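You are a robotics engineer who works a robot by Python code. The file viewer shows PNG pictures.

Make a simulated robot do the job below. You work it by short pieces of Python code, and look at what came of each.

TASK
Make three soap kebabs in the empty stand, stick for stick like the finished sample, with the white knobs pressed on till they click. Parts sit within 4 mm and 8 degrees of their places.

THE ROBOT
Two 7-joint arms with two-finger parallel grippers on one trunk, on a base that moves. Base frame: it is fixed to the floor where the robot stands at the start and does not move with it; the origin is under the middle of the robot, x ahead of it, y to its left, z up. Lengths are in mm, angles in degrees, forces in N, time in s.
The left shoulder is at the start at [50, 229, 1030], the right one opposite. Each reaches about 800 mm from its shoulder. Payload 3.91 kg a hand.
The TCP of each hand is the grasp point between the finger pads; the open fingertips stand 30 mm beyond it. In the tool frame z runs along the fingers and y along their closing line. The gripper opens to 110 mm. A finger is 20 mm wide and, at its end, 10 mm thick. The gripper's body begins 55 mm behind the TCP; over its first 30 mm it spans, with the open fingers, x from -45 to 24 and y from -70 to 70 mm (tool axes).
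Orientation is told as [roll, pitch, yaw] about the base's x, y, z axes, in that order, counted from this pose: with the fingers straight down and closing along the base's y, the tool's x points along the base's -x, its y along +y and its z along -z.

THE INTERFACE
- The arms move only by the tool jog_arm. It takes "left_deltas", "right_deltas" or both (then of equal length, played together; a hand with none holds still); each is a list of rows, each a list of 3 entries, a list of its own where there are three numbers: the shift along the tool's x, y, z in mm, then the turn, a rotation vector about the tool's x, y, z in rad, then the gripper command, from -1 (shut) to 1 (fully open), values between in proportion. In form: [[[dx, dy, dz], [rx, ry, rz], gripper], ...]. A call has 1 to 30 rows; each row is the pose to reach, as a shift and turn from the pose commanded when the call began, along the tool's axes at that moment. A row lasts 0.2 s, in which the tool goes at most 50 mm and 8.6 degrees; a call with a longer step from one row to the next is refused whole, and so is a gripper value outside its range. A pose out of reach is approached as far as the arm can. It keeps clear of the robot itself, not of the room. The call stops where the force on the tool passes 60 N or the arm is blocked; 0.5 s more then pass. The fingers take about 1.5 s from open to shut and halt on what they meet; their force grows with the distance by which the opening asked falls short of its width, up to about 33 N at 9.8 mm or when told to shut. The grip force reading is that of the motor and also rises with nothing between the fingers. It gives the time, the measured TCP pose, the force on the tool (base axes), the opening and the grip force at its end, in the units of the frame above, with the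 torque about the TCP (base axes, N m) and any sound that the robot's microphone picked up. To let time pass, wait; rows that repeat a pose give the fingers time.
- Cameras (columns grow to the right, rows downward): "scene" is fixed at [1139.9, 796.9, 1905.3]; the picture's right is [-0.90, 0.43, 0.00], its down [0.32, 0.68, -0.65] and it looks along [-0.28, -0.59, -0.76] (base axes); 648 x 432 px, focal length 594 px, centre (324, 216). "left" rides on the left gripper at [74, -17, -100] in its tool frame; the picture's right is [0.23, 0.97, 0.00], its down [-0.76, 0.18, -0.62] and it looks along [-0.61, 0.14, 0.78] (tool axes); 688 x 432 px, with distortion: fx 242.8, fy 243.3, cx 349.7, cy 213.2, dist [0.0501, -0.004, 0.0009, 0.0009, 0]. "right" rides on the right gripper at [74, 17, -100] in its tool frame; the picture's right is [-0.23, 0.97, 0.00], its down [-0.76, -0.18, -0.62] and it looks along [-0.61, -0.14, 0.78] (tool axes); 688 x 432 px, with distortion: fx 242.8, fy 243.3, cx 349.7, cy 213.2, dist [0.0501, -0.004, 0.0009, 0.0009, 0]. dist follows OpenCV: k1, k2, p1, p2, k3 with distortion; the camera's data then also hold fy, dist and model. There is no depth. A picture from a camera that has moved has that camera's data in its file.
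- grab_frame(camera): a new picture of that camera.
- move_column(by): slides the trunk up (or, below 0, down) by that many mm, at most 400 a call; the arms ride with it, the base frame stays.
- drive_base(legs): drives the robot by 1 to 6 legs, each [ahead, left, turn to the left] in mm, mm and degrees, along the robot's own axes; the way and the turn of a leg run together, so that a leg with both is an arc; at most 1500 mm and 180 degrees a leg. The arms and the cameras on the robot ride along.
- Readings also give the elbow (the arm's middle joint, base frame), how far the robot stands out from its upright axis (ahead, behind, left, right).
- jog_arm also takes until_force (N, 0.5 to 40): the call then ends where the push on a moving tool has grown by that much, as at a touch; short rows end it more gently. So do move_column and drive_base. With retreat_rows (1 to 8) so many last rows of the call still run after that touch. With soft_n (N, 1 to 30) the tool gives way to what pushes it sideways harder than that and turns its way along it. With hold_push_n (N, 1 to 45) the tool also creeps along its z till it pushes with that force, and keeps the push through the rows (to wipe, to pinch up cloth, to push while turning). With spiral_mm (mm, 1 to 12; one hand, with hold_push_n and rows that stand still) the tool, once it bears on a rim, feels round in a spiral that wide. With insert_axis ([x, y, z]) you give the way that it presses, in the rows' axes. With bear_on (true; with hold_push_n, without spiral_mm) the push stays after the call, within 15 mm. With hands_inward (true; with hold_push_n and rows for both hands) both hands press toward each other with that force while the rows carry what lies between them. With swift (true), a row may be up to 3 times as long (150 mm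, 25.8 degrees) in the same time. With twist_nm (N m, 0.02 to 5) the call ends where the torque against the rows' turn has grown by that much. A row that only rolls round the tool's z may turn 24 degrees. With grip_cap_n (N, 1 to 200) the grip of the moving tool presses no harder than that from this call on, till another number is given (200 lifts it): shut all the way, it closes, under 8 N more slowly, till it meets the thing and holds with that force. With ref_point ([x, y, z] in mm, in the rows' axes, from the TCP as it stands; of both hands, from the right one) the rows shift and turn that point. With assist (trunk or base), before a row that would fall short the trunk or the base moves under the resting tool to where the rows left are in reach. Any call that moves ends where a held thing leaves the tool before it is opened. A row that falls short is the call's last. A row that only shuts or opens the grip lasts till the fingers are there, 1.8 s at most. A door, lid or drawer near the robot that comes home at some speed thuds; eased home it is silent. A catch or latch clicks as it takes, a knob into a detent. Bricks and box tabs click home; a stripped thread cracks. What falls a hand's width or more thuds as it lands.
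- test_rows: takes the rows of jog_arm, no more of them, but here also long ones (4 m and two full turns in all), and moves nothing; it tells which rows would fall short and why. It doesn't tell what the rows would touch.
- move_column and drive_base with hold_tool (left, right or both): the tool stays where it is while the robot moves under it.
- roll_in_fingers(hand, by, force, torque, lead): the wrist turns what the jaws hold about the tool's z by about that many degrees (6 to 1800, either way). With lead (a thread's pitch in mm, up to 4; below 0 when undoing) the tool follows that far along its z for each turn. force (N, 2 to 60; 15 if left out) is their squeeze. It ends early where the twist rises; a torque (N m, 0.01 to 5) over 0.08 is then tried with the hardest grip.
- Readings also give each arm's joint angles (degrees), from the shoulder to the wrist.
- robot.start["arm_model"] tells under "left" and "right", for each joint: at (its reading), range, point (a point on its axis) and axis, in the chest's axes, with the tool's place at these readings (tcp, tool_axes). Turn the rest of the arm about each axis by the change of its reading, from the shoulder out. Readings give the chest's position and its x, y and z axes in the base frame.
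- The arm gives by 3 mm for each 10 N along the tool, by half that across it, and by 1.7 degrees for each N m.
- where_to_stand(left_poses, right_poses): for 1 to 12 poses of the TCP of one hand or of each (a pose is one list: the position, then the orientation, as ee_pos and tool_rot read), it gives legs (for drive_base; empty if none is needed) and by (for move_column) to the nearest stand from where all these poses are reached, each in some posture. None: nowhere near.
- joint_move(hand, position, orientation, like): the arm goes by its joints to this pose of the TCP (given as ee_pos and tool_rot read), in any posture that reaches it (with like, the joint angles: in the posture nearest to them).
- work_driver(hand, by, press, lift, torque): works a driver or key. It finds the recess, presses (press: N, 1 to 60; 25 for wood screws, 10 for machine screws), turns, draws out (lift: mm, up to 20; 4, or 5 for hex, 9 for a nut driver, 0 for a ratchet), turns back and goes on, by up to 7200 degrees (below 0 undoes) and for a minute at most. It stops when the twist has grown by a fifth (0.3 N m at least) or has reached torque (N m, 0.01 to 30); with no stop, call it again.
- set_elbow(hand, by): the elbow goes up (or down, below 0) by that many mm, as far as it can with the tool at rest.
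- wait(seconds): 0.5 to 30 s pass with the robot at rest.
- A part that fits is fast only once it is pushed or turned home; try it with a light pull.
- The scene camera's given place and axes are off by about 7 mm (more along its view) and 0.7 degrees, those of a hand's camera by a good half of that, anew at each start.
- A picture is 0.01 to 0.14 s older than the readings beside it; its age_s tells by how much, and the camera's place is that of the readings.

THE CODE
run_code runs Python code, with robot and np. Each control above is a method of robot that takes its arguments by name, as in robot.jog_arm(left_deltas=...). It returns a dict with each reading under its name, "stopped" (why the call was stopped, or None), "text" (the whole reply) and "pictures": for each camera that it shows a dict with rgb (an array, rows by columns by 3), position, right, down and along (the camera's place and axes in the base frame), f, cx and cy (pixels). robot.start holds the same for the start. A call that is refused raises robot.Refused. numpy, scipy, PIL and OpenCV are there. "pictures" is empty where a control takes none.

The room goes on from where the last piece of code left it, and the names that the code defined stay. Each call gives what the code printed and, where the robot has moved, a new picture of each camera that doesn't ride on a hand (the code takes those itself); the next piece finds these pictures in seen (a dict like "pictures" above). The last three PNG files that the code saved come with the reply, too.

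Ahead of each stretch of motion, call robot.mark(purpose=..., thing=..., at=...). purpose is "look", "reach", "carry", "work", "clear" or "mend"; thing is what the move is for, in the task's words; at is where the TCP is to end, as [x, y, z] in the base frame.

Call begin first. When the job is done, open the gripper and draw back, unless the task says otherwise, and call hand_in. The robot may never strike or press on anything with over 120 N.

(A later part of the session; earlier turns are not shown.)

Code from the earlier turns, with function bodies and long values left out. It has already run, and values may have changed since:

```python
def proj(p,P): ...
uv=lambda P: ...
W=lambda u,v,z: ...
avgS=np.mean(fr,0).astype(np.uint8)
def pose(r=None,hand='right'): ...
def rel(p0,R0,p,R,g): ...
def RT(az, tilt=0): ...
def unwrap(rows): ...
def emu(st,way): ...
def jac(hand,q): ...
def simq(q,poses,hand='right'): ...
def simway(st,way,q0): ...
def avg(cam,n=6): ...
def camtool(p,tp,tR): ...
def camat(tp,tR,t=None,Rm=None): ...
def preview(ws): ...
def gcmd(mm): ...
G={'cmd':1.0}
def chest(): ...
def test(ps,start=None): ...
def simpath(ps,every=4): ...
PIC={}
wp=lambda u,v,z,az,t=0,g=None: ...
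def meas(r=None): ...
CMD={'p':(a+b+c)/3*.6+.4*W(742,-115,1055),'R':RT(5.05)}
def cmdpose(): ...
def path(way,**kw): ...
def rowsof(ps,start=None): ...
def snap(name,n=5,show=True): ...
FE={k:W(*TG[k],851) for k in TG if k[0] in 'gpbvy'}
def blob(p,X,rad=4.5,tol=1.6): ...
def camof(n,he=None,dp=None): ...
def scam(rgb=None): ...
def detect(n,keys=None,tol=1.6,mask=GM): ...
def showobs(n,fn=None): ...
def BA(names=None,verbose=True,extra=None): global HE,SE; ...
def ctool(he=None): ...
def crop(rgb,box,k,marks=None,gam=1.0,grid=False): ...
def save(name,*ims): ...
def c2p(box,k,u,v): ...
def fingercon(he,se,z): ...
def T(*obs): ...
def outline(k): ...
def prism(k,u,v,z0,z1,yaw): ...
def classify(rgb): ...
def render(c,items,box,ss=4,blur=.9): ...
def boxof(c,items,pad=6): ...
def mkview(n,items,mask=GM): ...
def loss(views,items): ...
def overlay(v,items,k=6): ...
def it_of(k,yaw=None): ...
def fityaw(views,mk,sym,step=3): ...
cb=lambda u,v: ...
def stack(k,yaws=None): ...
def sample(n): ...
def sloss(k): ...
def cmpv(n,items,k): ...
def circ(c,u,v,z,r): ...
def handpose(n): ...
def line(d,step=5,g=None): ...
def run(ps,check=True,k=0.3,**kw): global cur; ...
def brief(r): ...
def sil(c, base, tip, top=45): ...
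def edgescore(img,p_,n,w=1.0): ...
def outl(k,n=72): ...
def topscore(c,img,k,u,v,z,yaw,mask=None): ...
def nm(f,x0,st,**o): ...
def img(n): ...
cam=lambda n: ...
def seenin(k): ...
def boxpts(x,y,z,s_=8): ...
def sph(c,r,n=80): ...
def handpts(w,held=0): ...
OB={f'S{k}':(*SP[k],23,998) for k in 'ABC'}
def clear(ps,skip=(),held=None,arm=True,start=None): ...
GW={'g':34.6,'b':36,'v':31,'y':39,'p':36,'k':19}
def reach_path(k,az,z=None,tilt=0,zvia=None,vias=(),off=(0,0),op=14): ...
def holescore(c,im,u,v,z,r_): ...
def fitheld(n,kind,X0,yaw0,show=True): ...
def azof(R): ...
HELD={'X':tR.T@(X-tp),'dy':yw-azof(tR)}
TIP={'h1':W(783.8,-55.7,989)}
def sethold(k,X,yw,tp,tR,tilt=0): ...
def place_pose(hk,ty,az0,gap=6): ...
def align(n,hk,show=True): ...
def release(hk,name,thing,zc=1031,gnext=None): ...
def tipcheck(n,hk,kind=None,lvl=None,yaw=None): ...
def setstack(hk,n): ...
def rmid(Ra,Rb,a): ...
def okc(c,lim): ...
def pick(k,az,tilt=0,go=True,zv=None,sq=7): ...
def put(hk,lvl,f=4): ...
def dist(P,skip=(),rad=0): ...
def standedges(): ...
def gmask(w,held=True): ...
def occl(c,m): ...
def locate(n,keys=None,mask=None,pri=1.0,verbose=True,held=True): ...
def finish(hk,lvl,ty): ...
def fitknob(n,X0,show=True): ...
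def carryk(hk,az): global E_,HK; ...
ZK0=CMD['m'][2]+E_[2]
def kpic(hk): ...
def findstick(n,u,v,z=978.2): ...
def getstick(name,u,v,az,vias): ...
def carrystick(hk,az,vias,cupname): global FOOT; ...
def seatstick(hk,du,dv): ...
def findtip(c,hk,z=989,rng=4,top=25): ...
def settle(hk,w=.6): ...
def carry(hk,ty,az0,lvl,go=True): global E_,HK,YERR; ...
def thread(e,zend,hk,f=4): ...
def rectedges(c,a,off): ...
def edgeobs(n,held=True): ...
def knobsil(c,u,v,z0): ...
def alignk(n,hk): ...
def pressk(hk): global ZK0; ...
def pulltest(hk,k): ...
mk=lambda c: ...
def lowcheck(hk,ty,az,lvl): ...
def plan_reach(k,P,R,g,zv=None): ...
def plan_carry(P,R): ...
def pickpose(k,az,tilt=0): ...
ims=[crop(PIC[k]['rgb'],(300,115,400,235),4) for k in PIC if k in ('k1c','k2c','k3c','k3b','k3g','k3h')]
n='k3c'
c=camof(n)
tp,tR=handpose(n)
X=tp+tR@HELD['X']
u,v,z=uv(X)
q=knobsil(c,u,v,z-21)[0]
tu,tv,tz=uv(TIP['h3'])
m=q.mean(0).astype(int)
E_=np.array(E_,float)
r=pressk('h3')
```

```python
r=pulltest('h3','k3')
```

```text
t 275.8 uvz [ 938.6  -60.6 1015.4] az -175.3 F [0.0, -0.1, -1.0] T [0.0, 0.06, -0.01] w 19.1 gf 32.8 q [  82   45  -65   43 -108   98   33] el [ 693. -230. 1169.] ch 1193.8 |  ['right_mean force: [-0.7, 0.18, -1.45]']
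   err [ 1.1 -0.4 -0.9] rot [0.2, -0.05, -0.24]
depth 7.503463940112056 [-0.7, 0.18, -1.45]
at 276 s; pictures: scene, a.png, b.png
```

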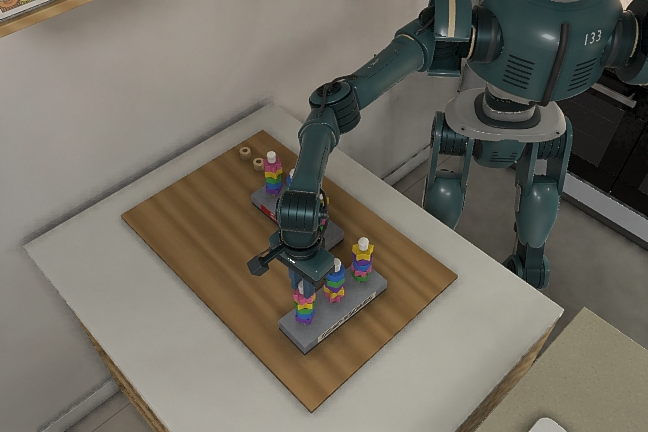

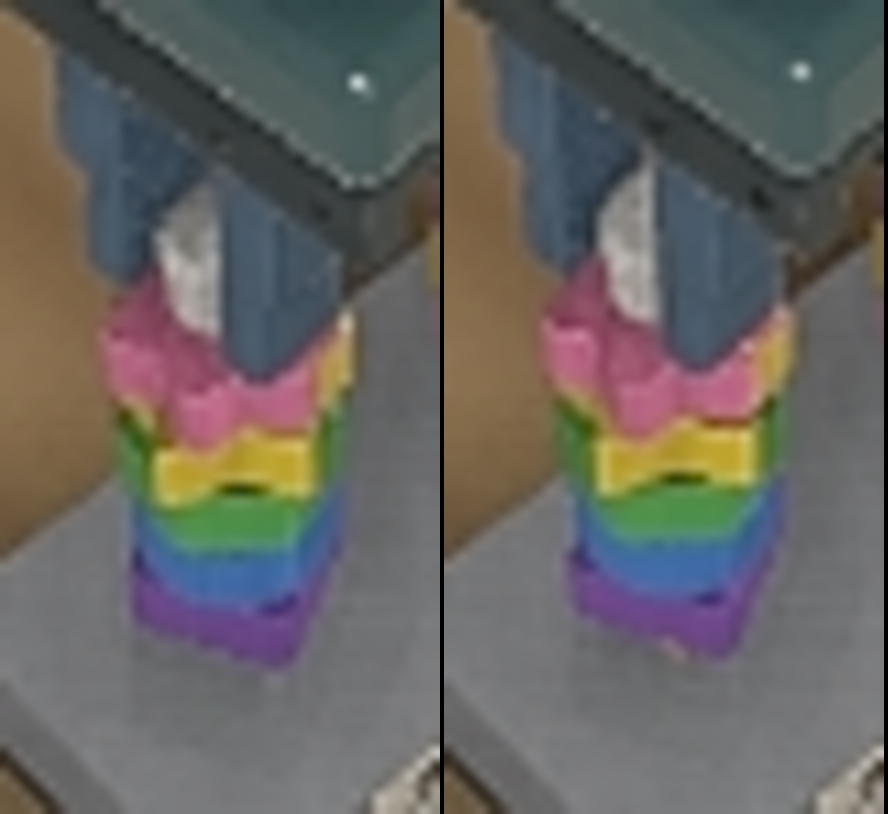

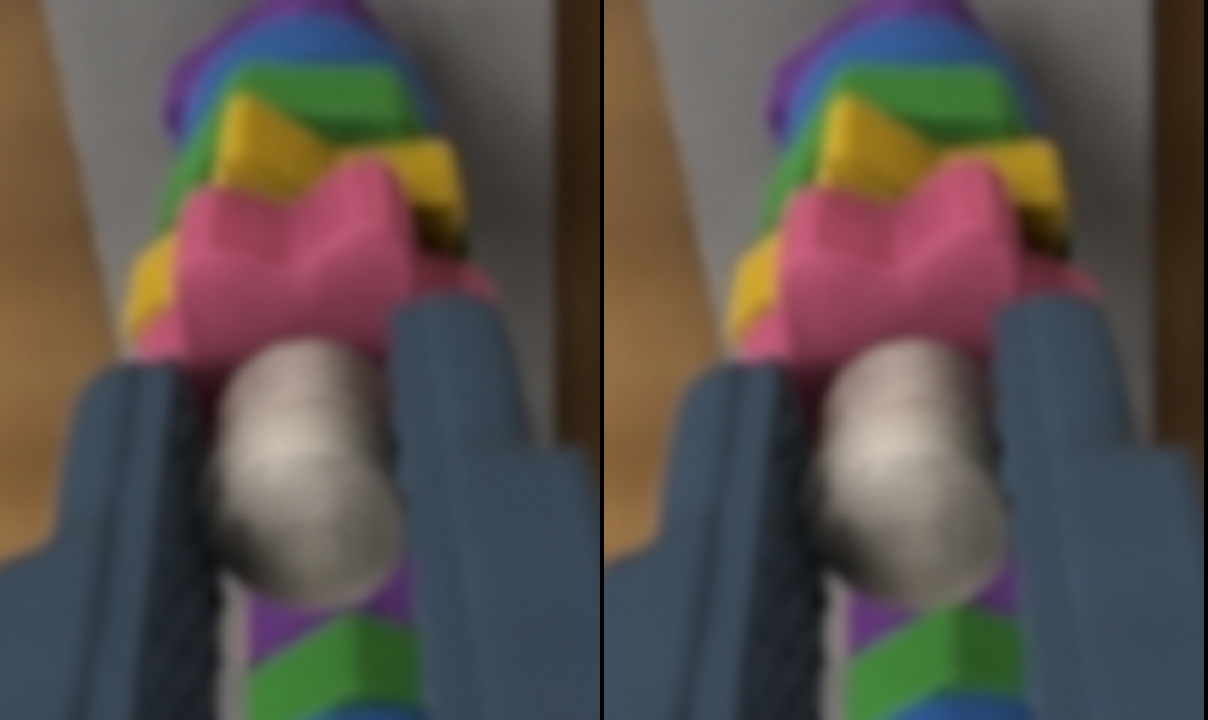

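```python
robot.mark(purpose='work',thing='white knob',at=list(map(float,CMD['p']+[0,0,-4])))
d=W(-1.2,0,0)-W(0,0,0)+np.array([0,0,-6])
r=run(line(list(d),3),until_force=5,k=0); print('depth',ZK0-CMD['m'][2])
```

```text
t 276.8 uvz [ 938.5  -60.6 1012.4] az -175.1 F [-0.9, 0.1, 2.7] T [0.02, 0.03, -0.01] w 19.1 gf 32.7 q [  81   46  -65   44 -108   98   34] el [ 693. -232. 1166.] ch 1193.9 |  []
   err [1.2 0.  2.2] rot [0.39, -0.04, -0.04]
depth 10.478007352583404
at 277 s; pictures: scene
```

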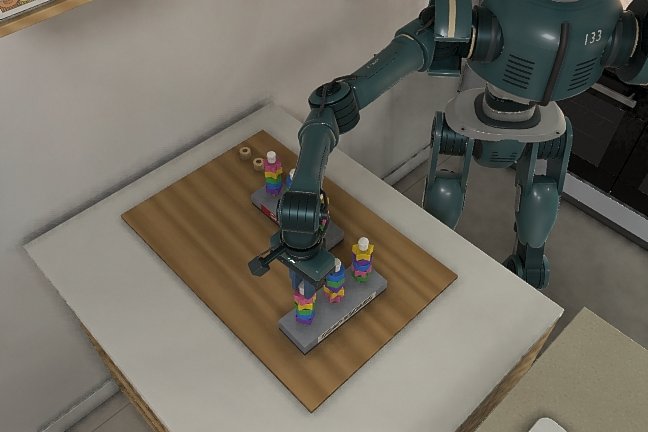

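```python
OB['h3']=(OB['h3'][0],OB['h3'][1],10.5,1001)
p0,R0_=cmdpose(); g=gcmd(GW['k']+14); u0,v0,z0=uv(p0)
G0=G['cmd']; G['cmd']=g
for end in [(760,-120,1130,-175),(720,-100,1150,-175),(680,-100,1150,-165),(650,-100,1150,-160)]:
    ps=[(p0+[0,0,1],R0_,g)]+path([(np.r_[p0[:2],1055],R0_,g),wp(u0-25,v0-5,1095,-175,0,0.3),wp(*end,0,1.0)],start=(p0+[0,0,1],R0_))
    print(end,len(ps),clear(ps,skip=('h3',)))
    cs=scam(avgS['rgb'] if isinstance(avgS,dict) else avgS); print(proj(cs,W(*end[:3])))
G['cmd']=G0
print([ (uv(p).tolist(),round(g_,2)) for p,R,g_ in ps])
```

```text
(760, -120, 1130, -175) 10 {'body': (64.8, 'h3'), 'fing': (4.8, 'h3s'), 'arm': (122.0, 'SC'), 'q': [86, 73, -61, 103, -86, 114, 68], 'j2/j6': (73, 114)}
[[350.7 169. ]]
(720, -100, 1150, -175) 11 {'body': (64.8, 'h3'), 'fing': (4.8, 'h3s'), 'arm': (122.0, 'SC'), 'q': [96, 71, -69, 108, -79, 114, 77], 'j2/j6': (71, 114)}
[[374.5 156. ]]
(680, -100, 1150, -165) 12 {'body': (64.8, 'h3'), 'fing': (4.8, 'h3s'), 'arm': (122.0, 'SC'), 'q': [95, 72, -66, 116, -75, 114, 75], 'j2/j6': (72, 115)}
[[389.2 145.5]]
(650, -100, 1150, -160) 12 {'body': (64.8, 'h3'), 'fing': (4.8, 'h3s'), 'arm': (122.0, 'SC'), 'q': [95, 72, -65, 122, -72, 114, 76], 'j2/j6': (72, 115)}
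[[399.9 137.8]]
[([936.6625652330928, -60.309389957717386, 1011.4510810352697], -0.43), ([936.6625652330928, -60.309389957717386, 1024.447663710395], -0.43), ([936.6625652330928, -60.309389957717386, 1051.124859603897], -0.43), ([921.0081055423528, -63.54066476221584, 1086.9845234726797], 0.09), ([886.7401221299104, -69.52625053457187, 1108.280385512955], 0.4), ([849.0189899116572, -75.31052478355001, 1123.3177690871264], 0.52), ([809.858024616249, -80.78151626276369, 1134.256783153077], 0.64), ([769.8664283499791, -85.97153578690033, 1141.8308455902015], 0.74), ([729.4180722531273, -90.91886293392578, 1146.6646436541305], 0.84), ([689.416818739344, -95.58200107570141, 1149.2299838826489], 0.92), ([662.9172683345872, -98.56931229693811, 1149.9205209485249], 0.97), ([649.9999999999999, -99.99999999999997, 1149.9999999999998], 1.0)]
at 277 s; pictures: none, as the robot has not moved
```

```python
p0,R0_=cmdpose(); g=gcmd(GW['k']+14); u0,v0,z0=uv(p0); end=(680,-100,1150,-170)
G0=G['cmd']; G['cmd']=g
ps=[(p0,R0_,g)]+path([(np.r_[p0[:2],1055],R0_,g),wp(u0-25,v0-5,1095,-175,0,0.3),wp(*end,0,1.0)])
G['cmd']=G0
robot.mark(purpose='clear',thing='white knob',at=list(map(float,W(*end[:3]))))
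r=run(ps); HELD.pop('pts',None)
snap('fin',show=False)
Sf=avg('scene',10)
S0=avgS['rgb'] if isinstance(avgS,dict) else avgS
save('a',crop(Sf['rgb'],(270,225,400,360),7,None,.85))
save('b',crop(Sf['rgb'],(230,135,355,265),5,None,.85),crop(S0,(230,135,355,265),5,None,.85))
save('c',crop(PIC['fin']['rgb'],(0,0,688,432),2))
```

```text
t 279.9 uvz [ 680.2 -101.7 1150.5] az -169.8 F [0.0, 0.8, 0.4] T [-0.02, 0.01, -0.01] w 108.9 gf 0.1 q [ 95  73 -67 117 -76 114  80] el [ 660. -373. 1217.] ch 1197.4 |  []
   err [ 0.5 -1.2  0.5] rot [-0.24, -0.35, 0.2]
at 280 s; pictures: scene, a.png, b.png, c.png
```

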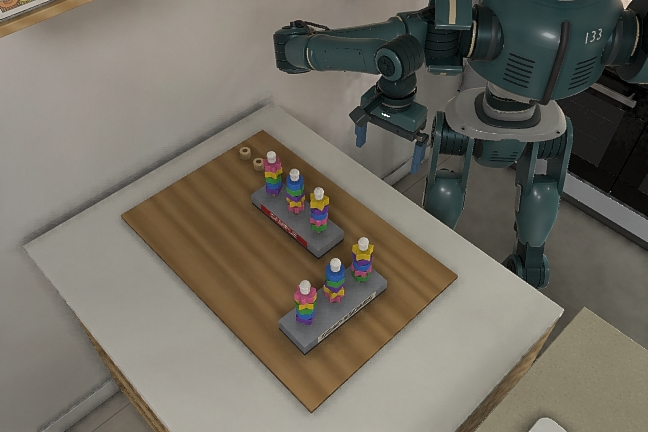

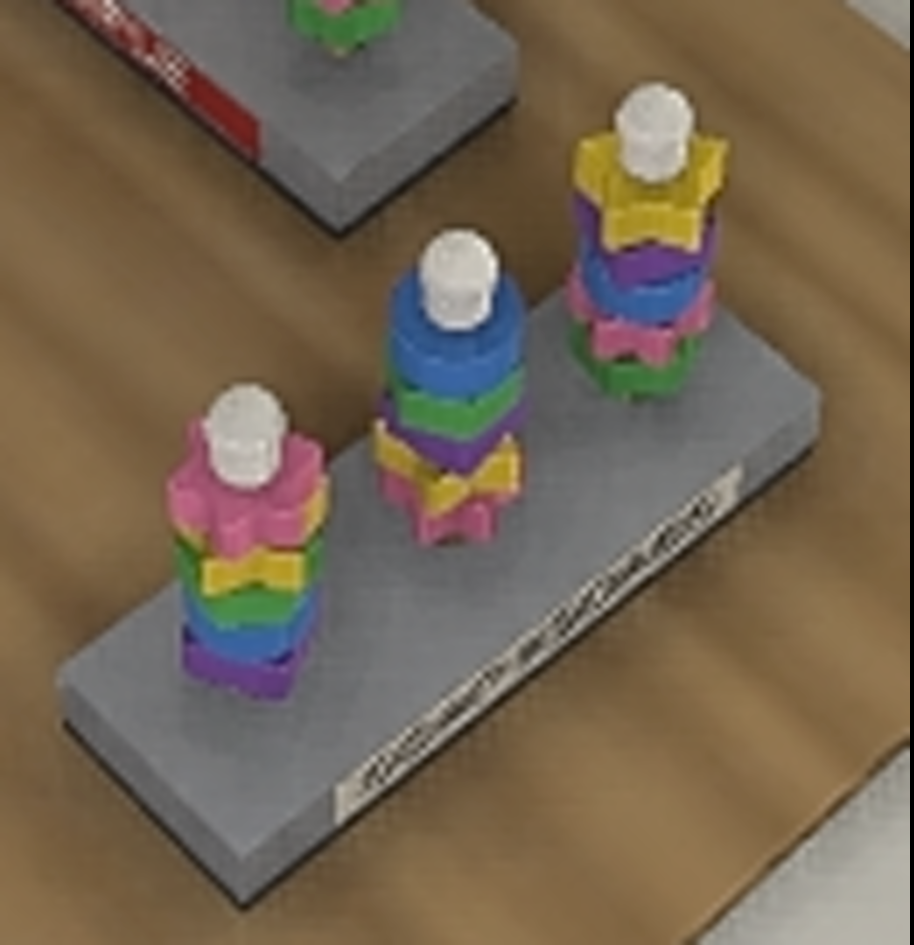

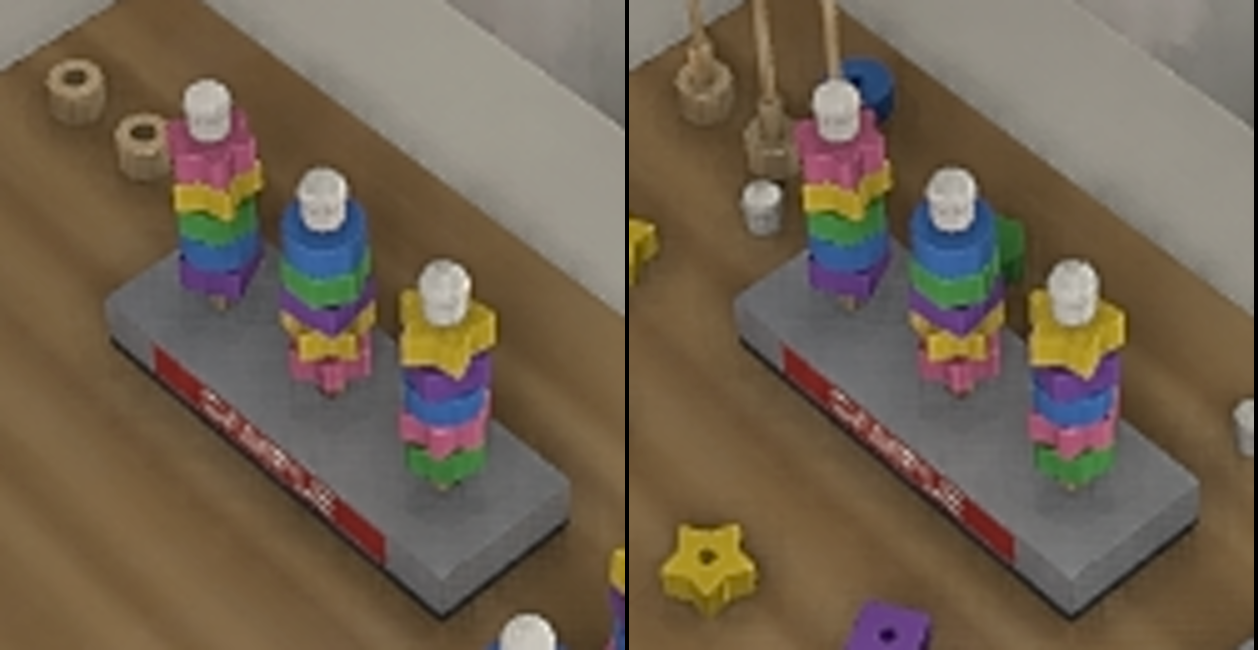

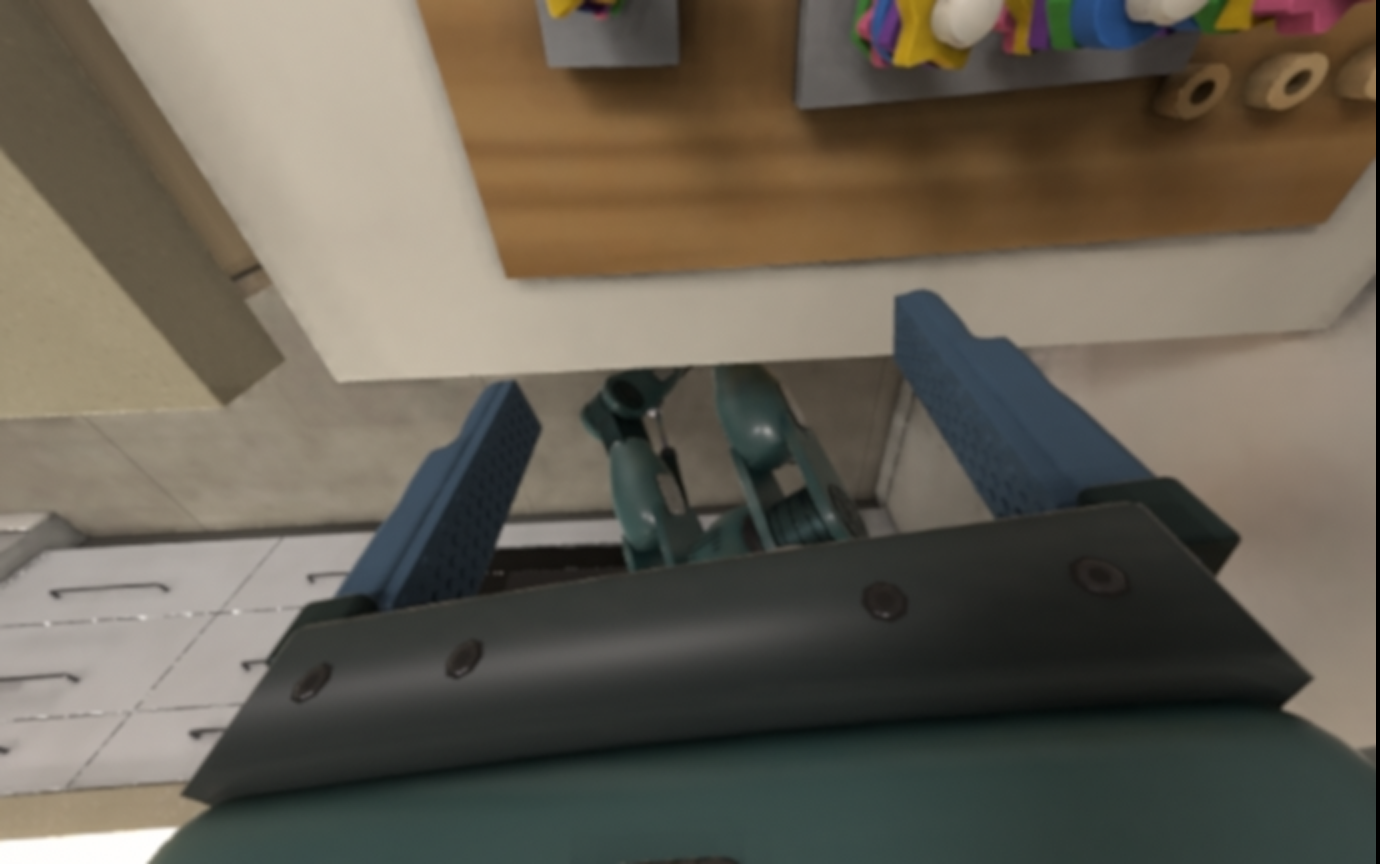

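```python
cs=scam(Sf['rgb']); rgb=np.asarray(cs['rgb']).astype(float)
def wc(P):
    m=proj(cs,P)[0]; x0,y0=int(round(m[0])),int(round(m[1]))
    sub=rgb[y0-11:y0+12,x0-9:x0+10]; mn=sub.min(2); wgt=np.clip((mn-150)/25,0,1)
    yy,xx=np.mgrid[y0-11:y0+12,x0-9:x0+10]
    c_=np.array([(xx*wgt).sum(),(yy*wgt).sum()])/wgt.sum()
    return (c_-m).round(2).tolist(),round(wgt.sum())
for k in ('h1','h2','h3','SA','SB','SC'):
    if k in OB:
        u,v=OB[k][:2]; print(k,np.round(OB[k],1),wc(W(u,v,989)))
print('px per 4 mm up',(proj(cs,W(858,-58,993))-proj(cs,W(858,-58,989))).round(2))
```

```text
h1 [ 783.7  -55.4   10.5 1001. ] ([0.92, -1.3], 45)
h2 [ 858.4  -57.8   10.5 1001. ] ([0.99, -0.72], 71)
h3 [ 933.3  -60.5   10.5 1001. ] ([0.07, 0.6], 57)
SA [ 755.9 -361.9   23.   998. ] ([1.15, -2.35], 15)
SB [ 755.8 -286.5   23.   998. ] ([2.04, 0.95], 24)
SC [ 755.9 -211.9   23.   998. ] ([2.48, -0.82], 27)
px per 4 mm up [[ 0.  -1.2]]
at 280 s; pictures: none, as the robot has not moved
```

```python
ims=[]
for k in ('h3','h2','h1','SA','SB','SC'):
    u,v=(uv(FE[k])[:2] if k in FE else OB[k][:2]); q=knobsil(cs,u,v,978.3)[0]; m=q.mean(0).astype(int)
    ims.append(crop(cs['rgb'],(m[0]-11,m[1]-12,m[0]+12,m[1]+22),11,[np.vstack([q,q[:1]])],.9))
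save('a',*ims)
```

```text
at 280 s; pictures: a.png
```

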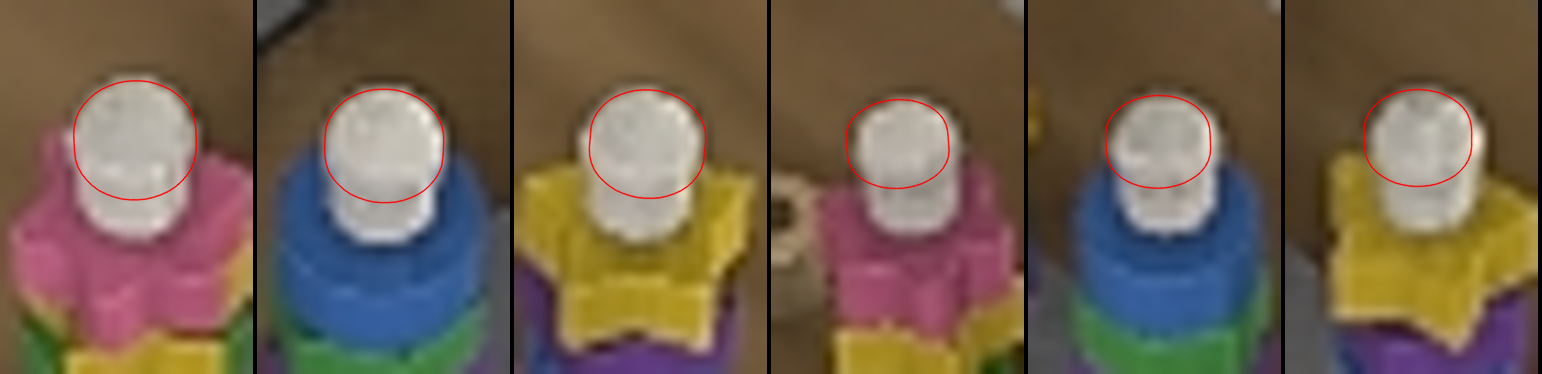

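Request:
hand_in()

```text
Handed in.
```

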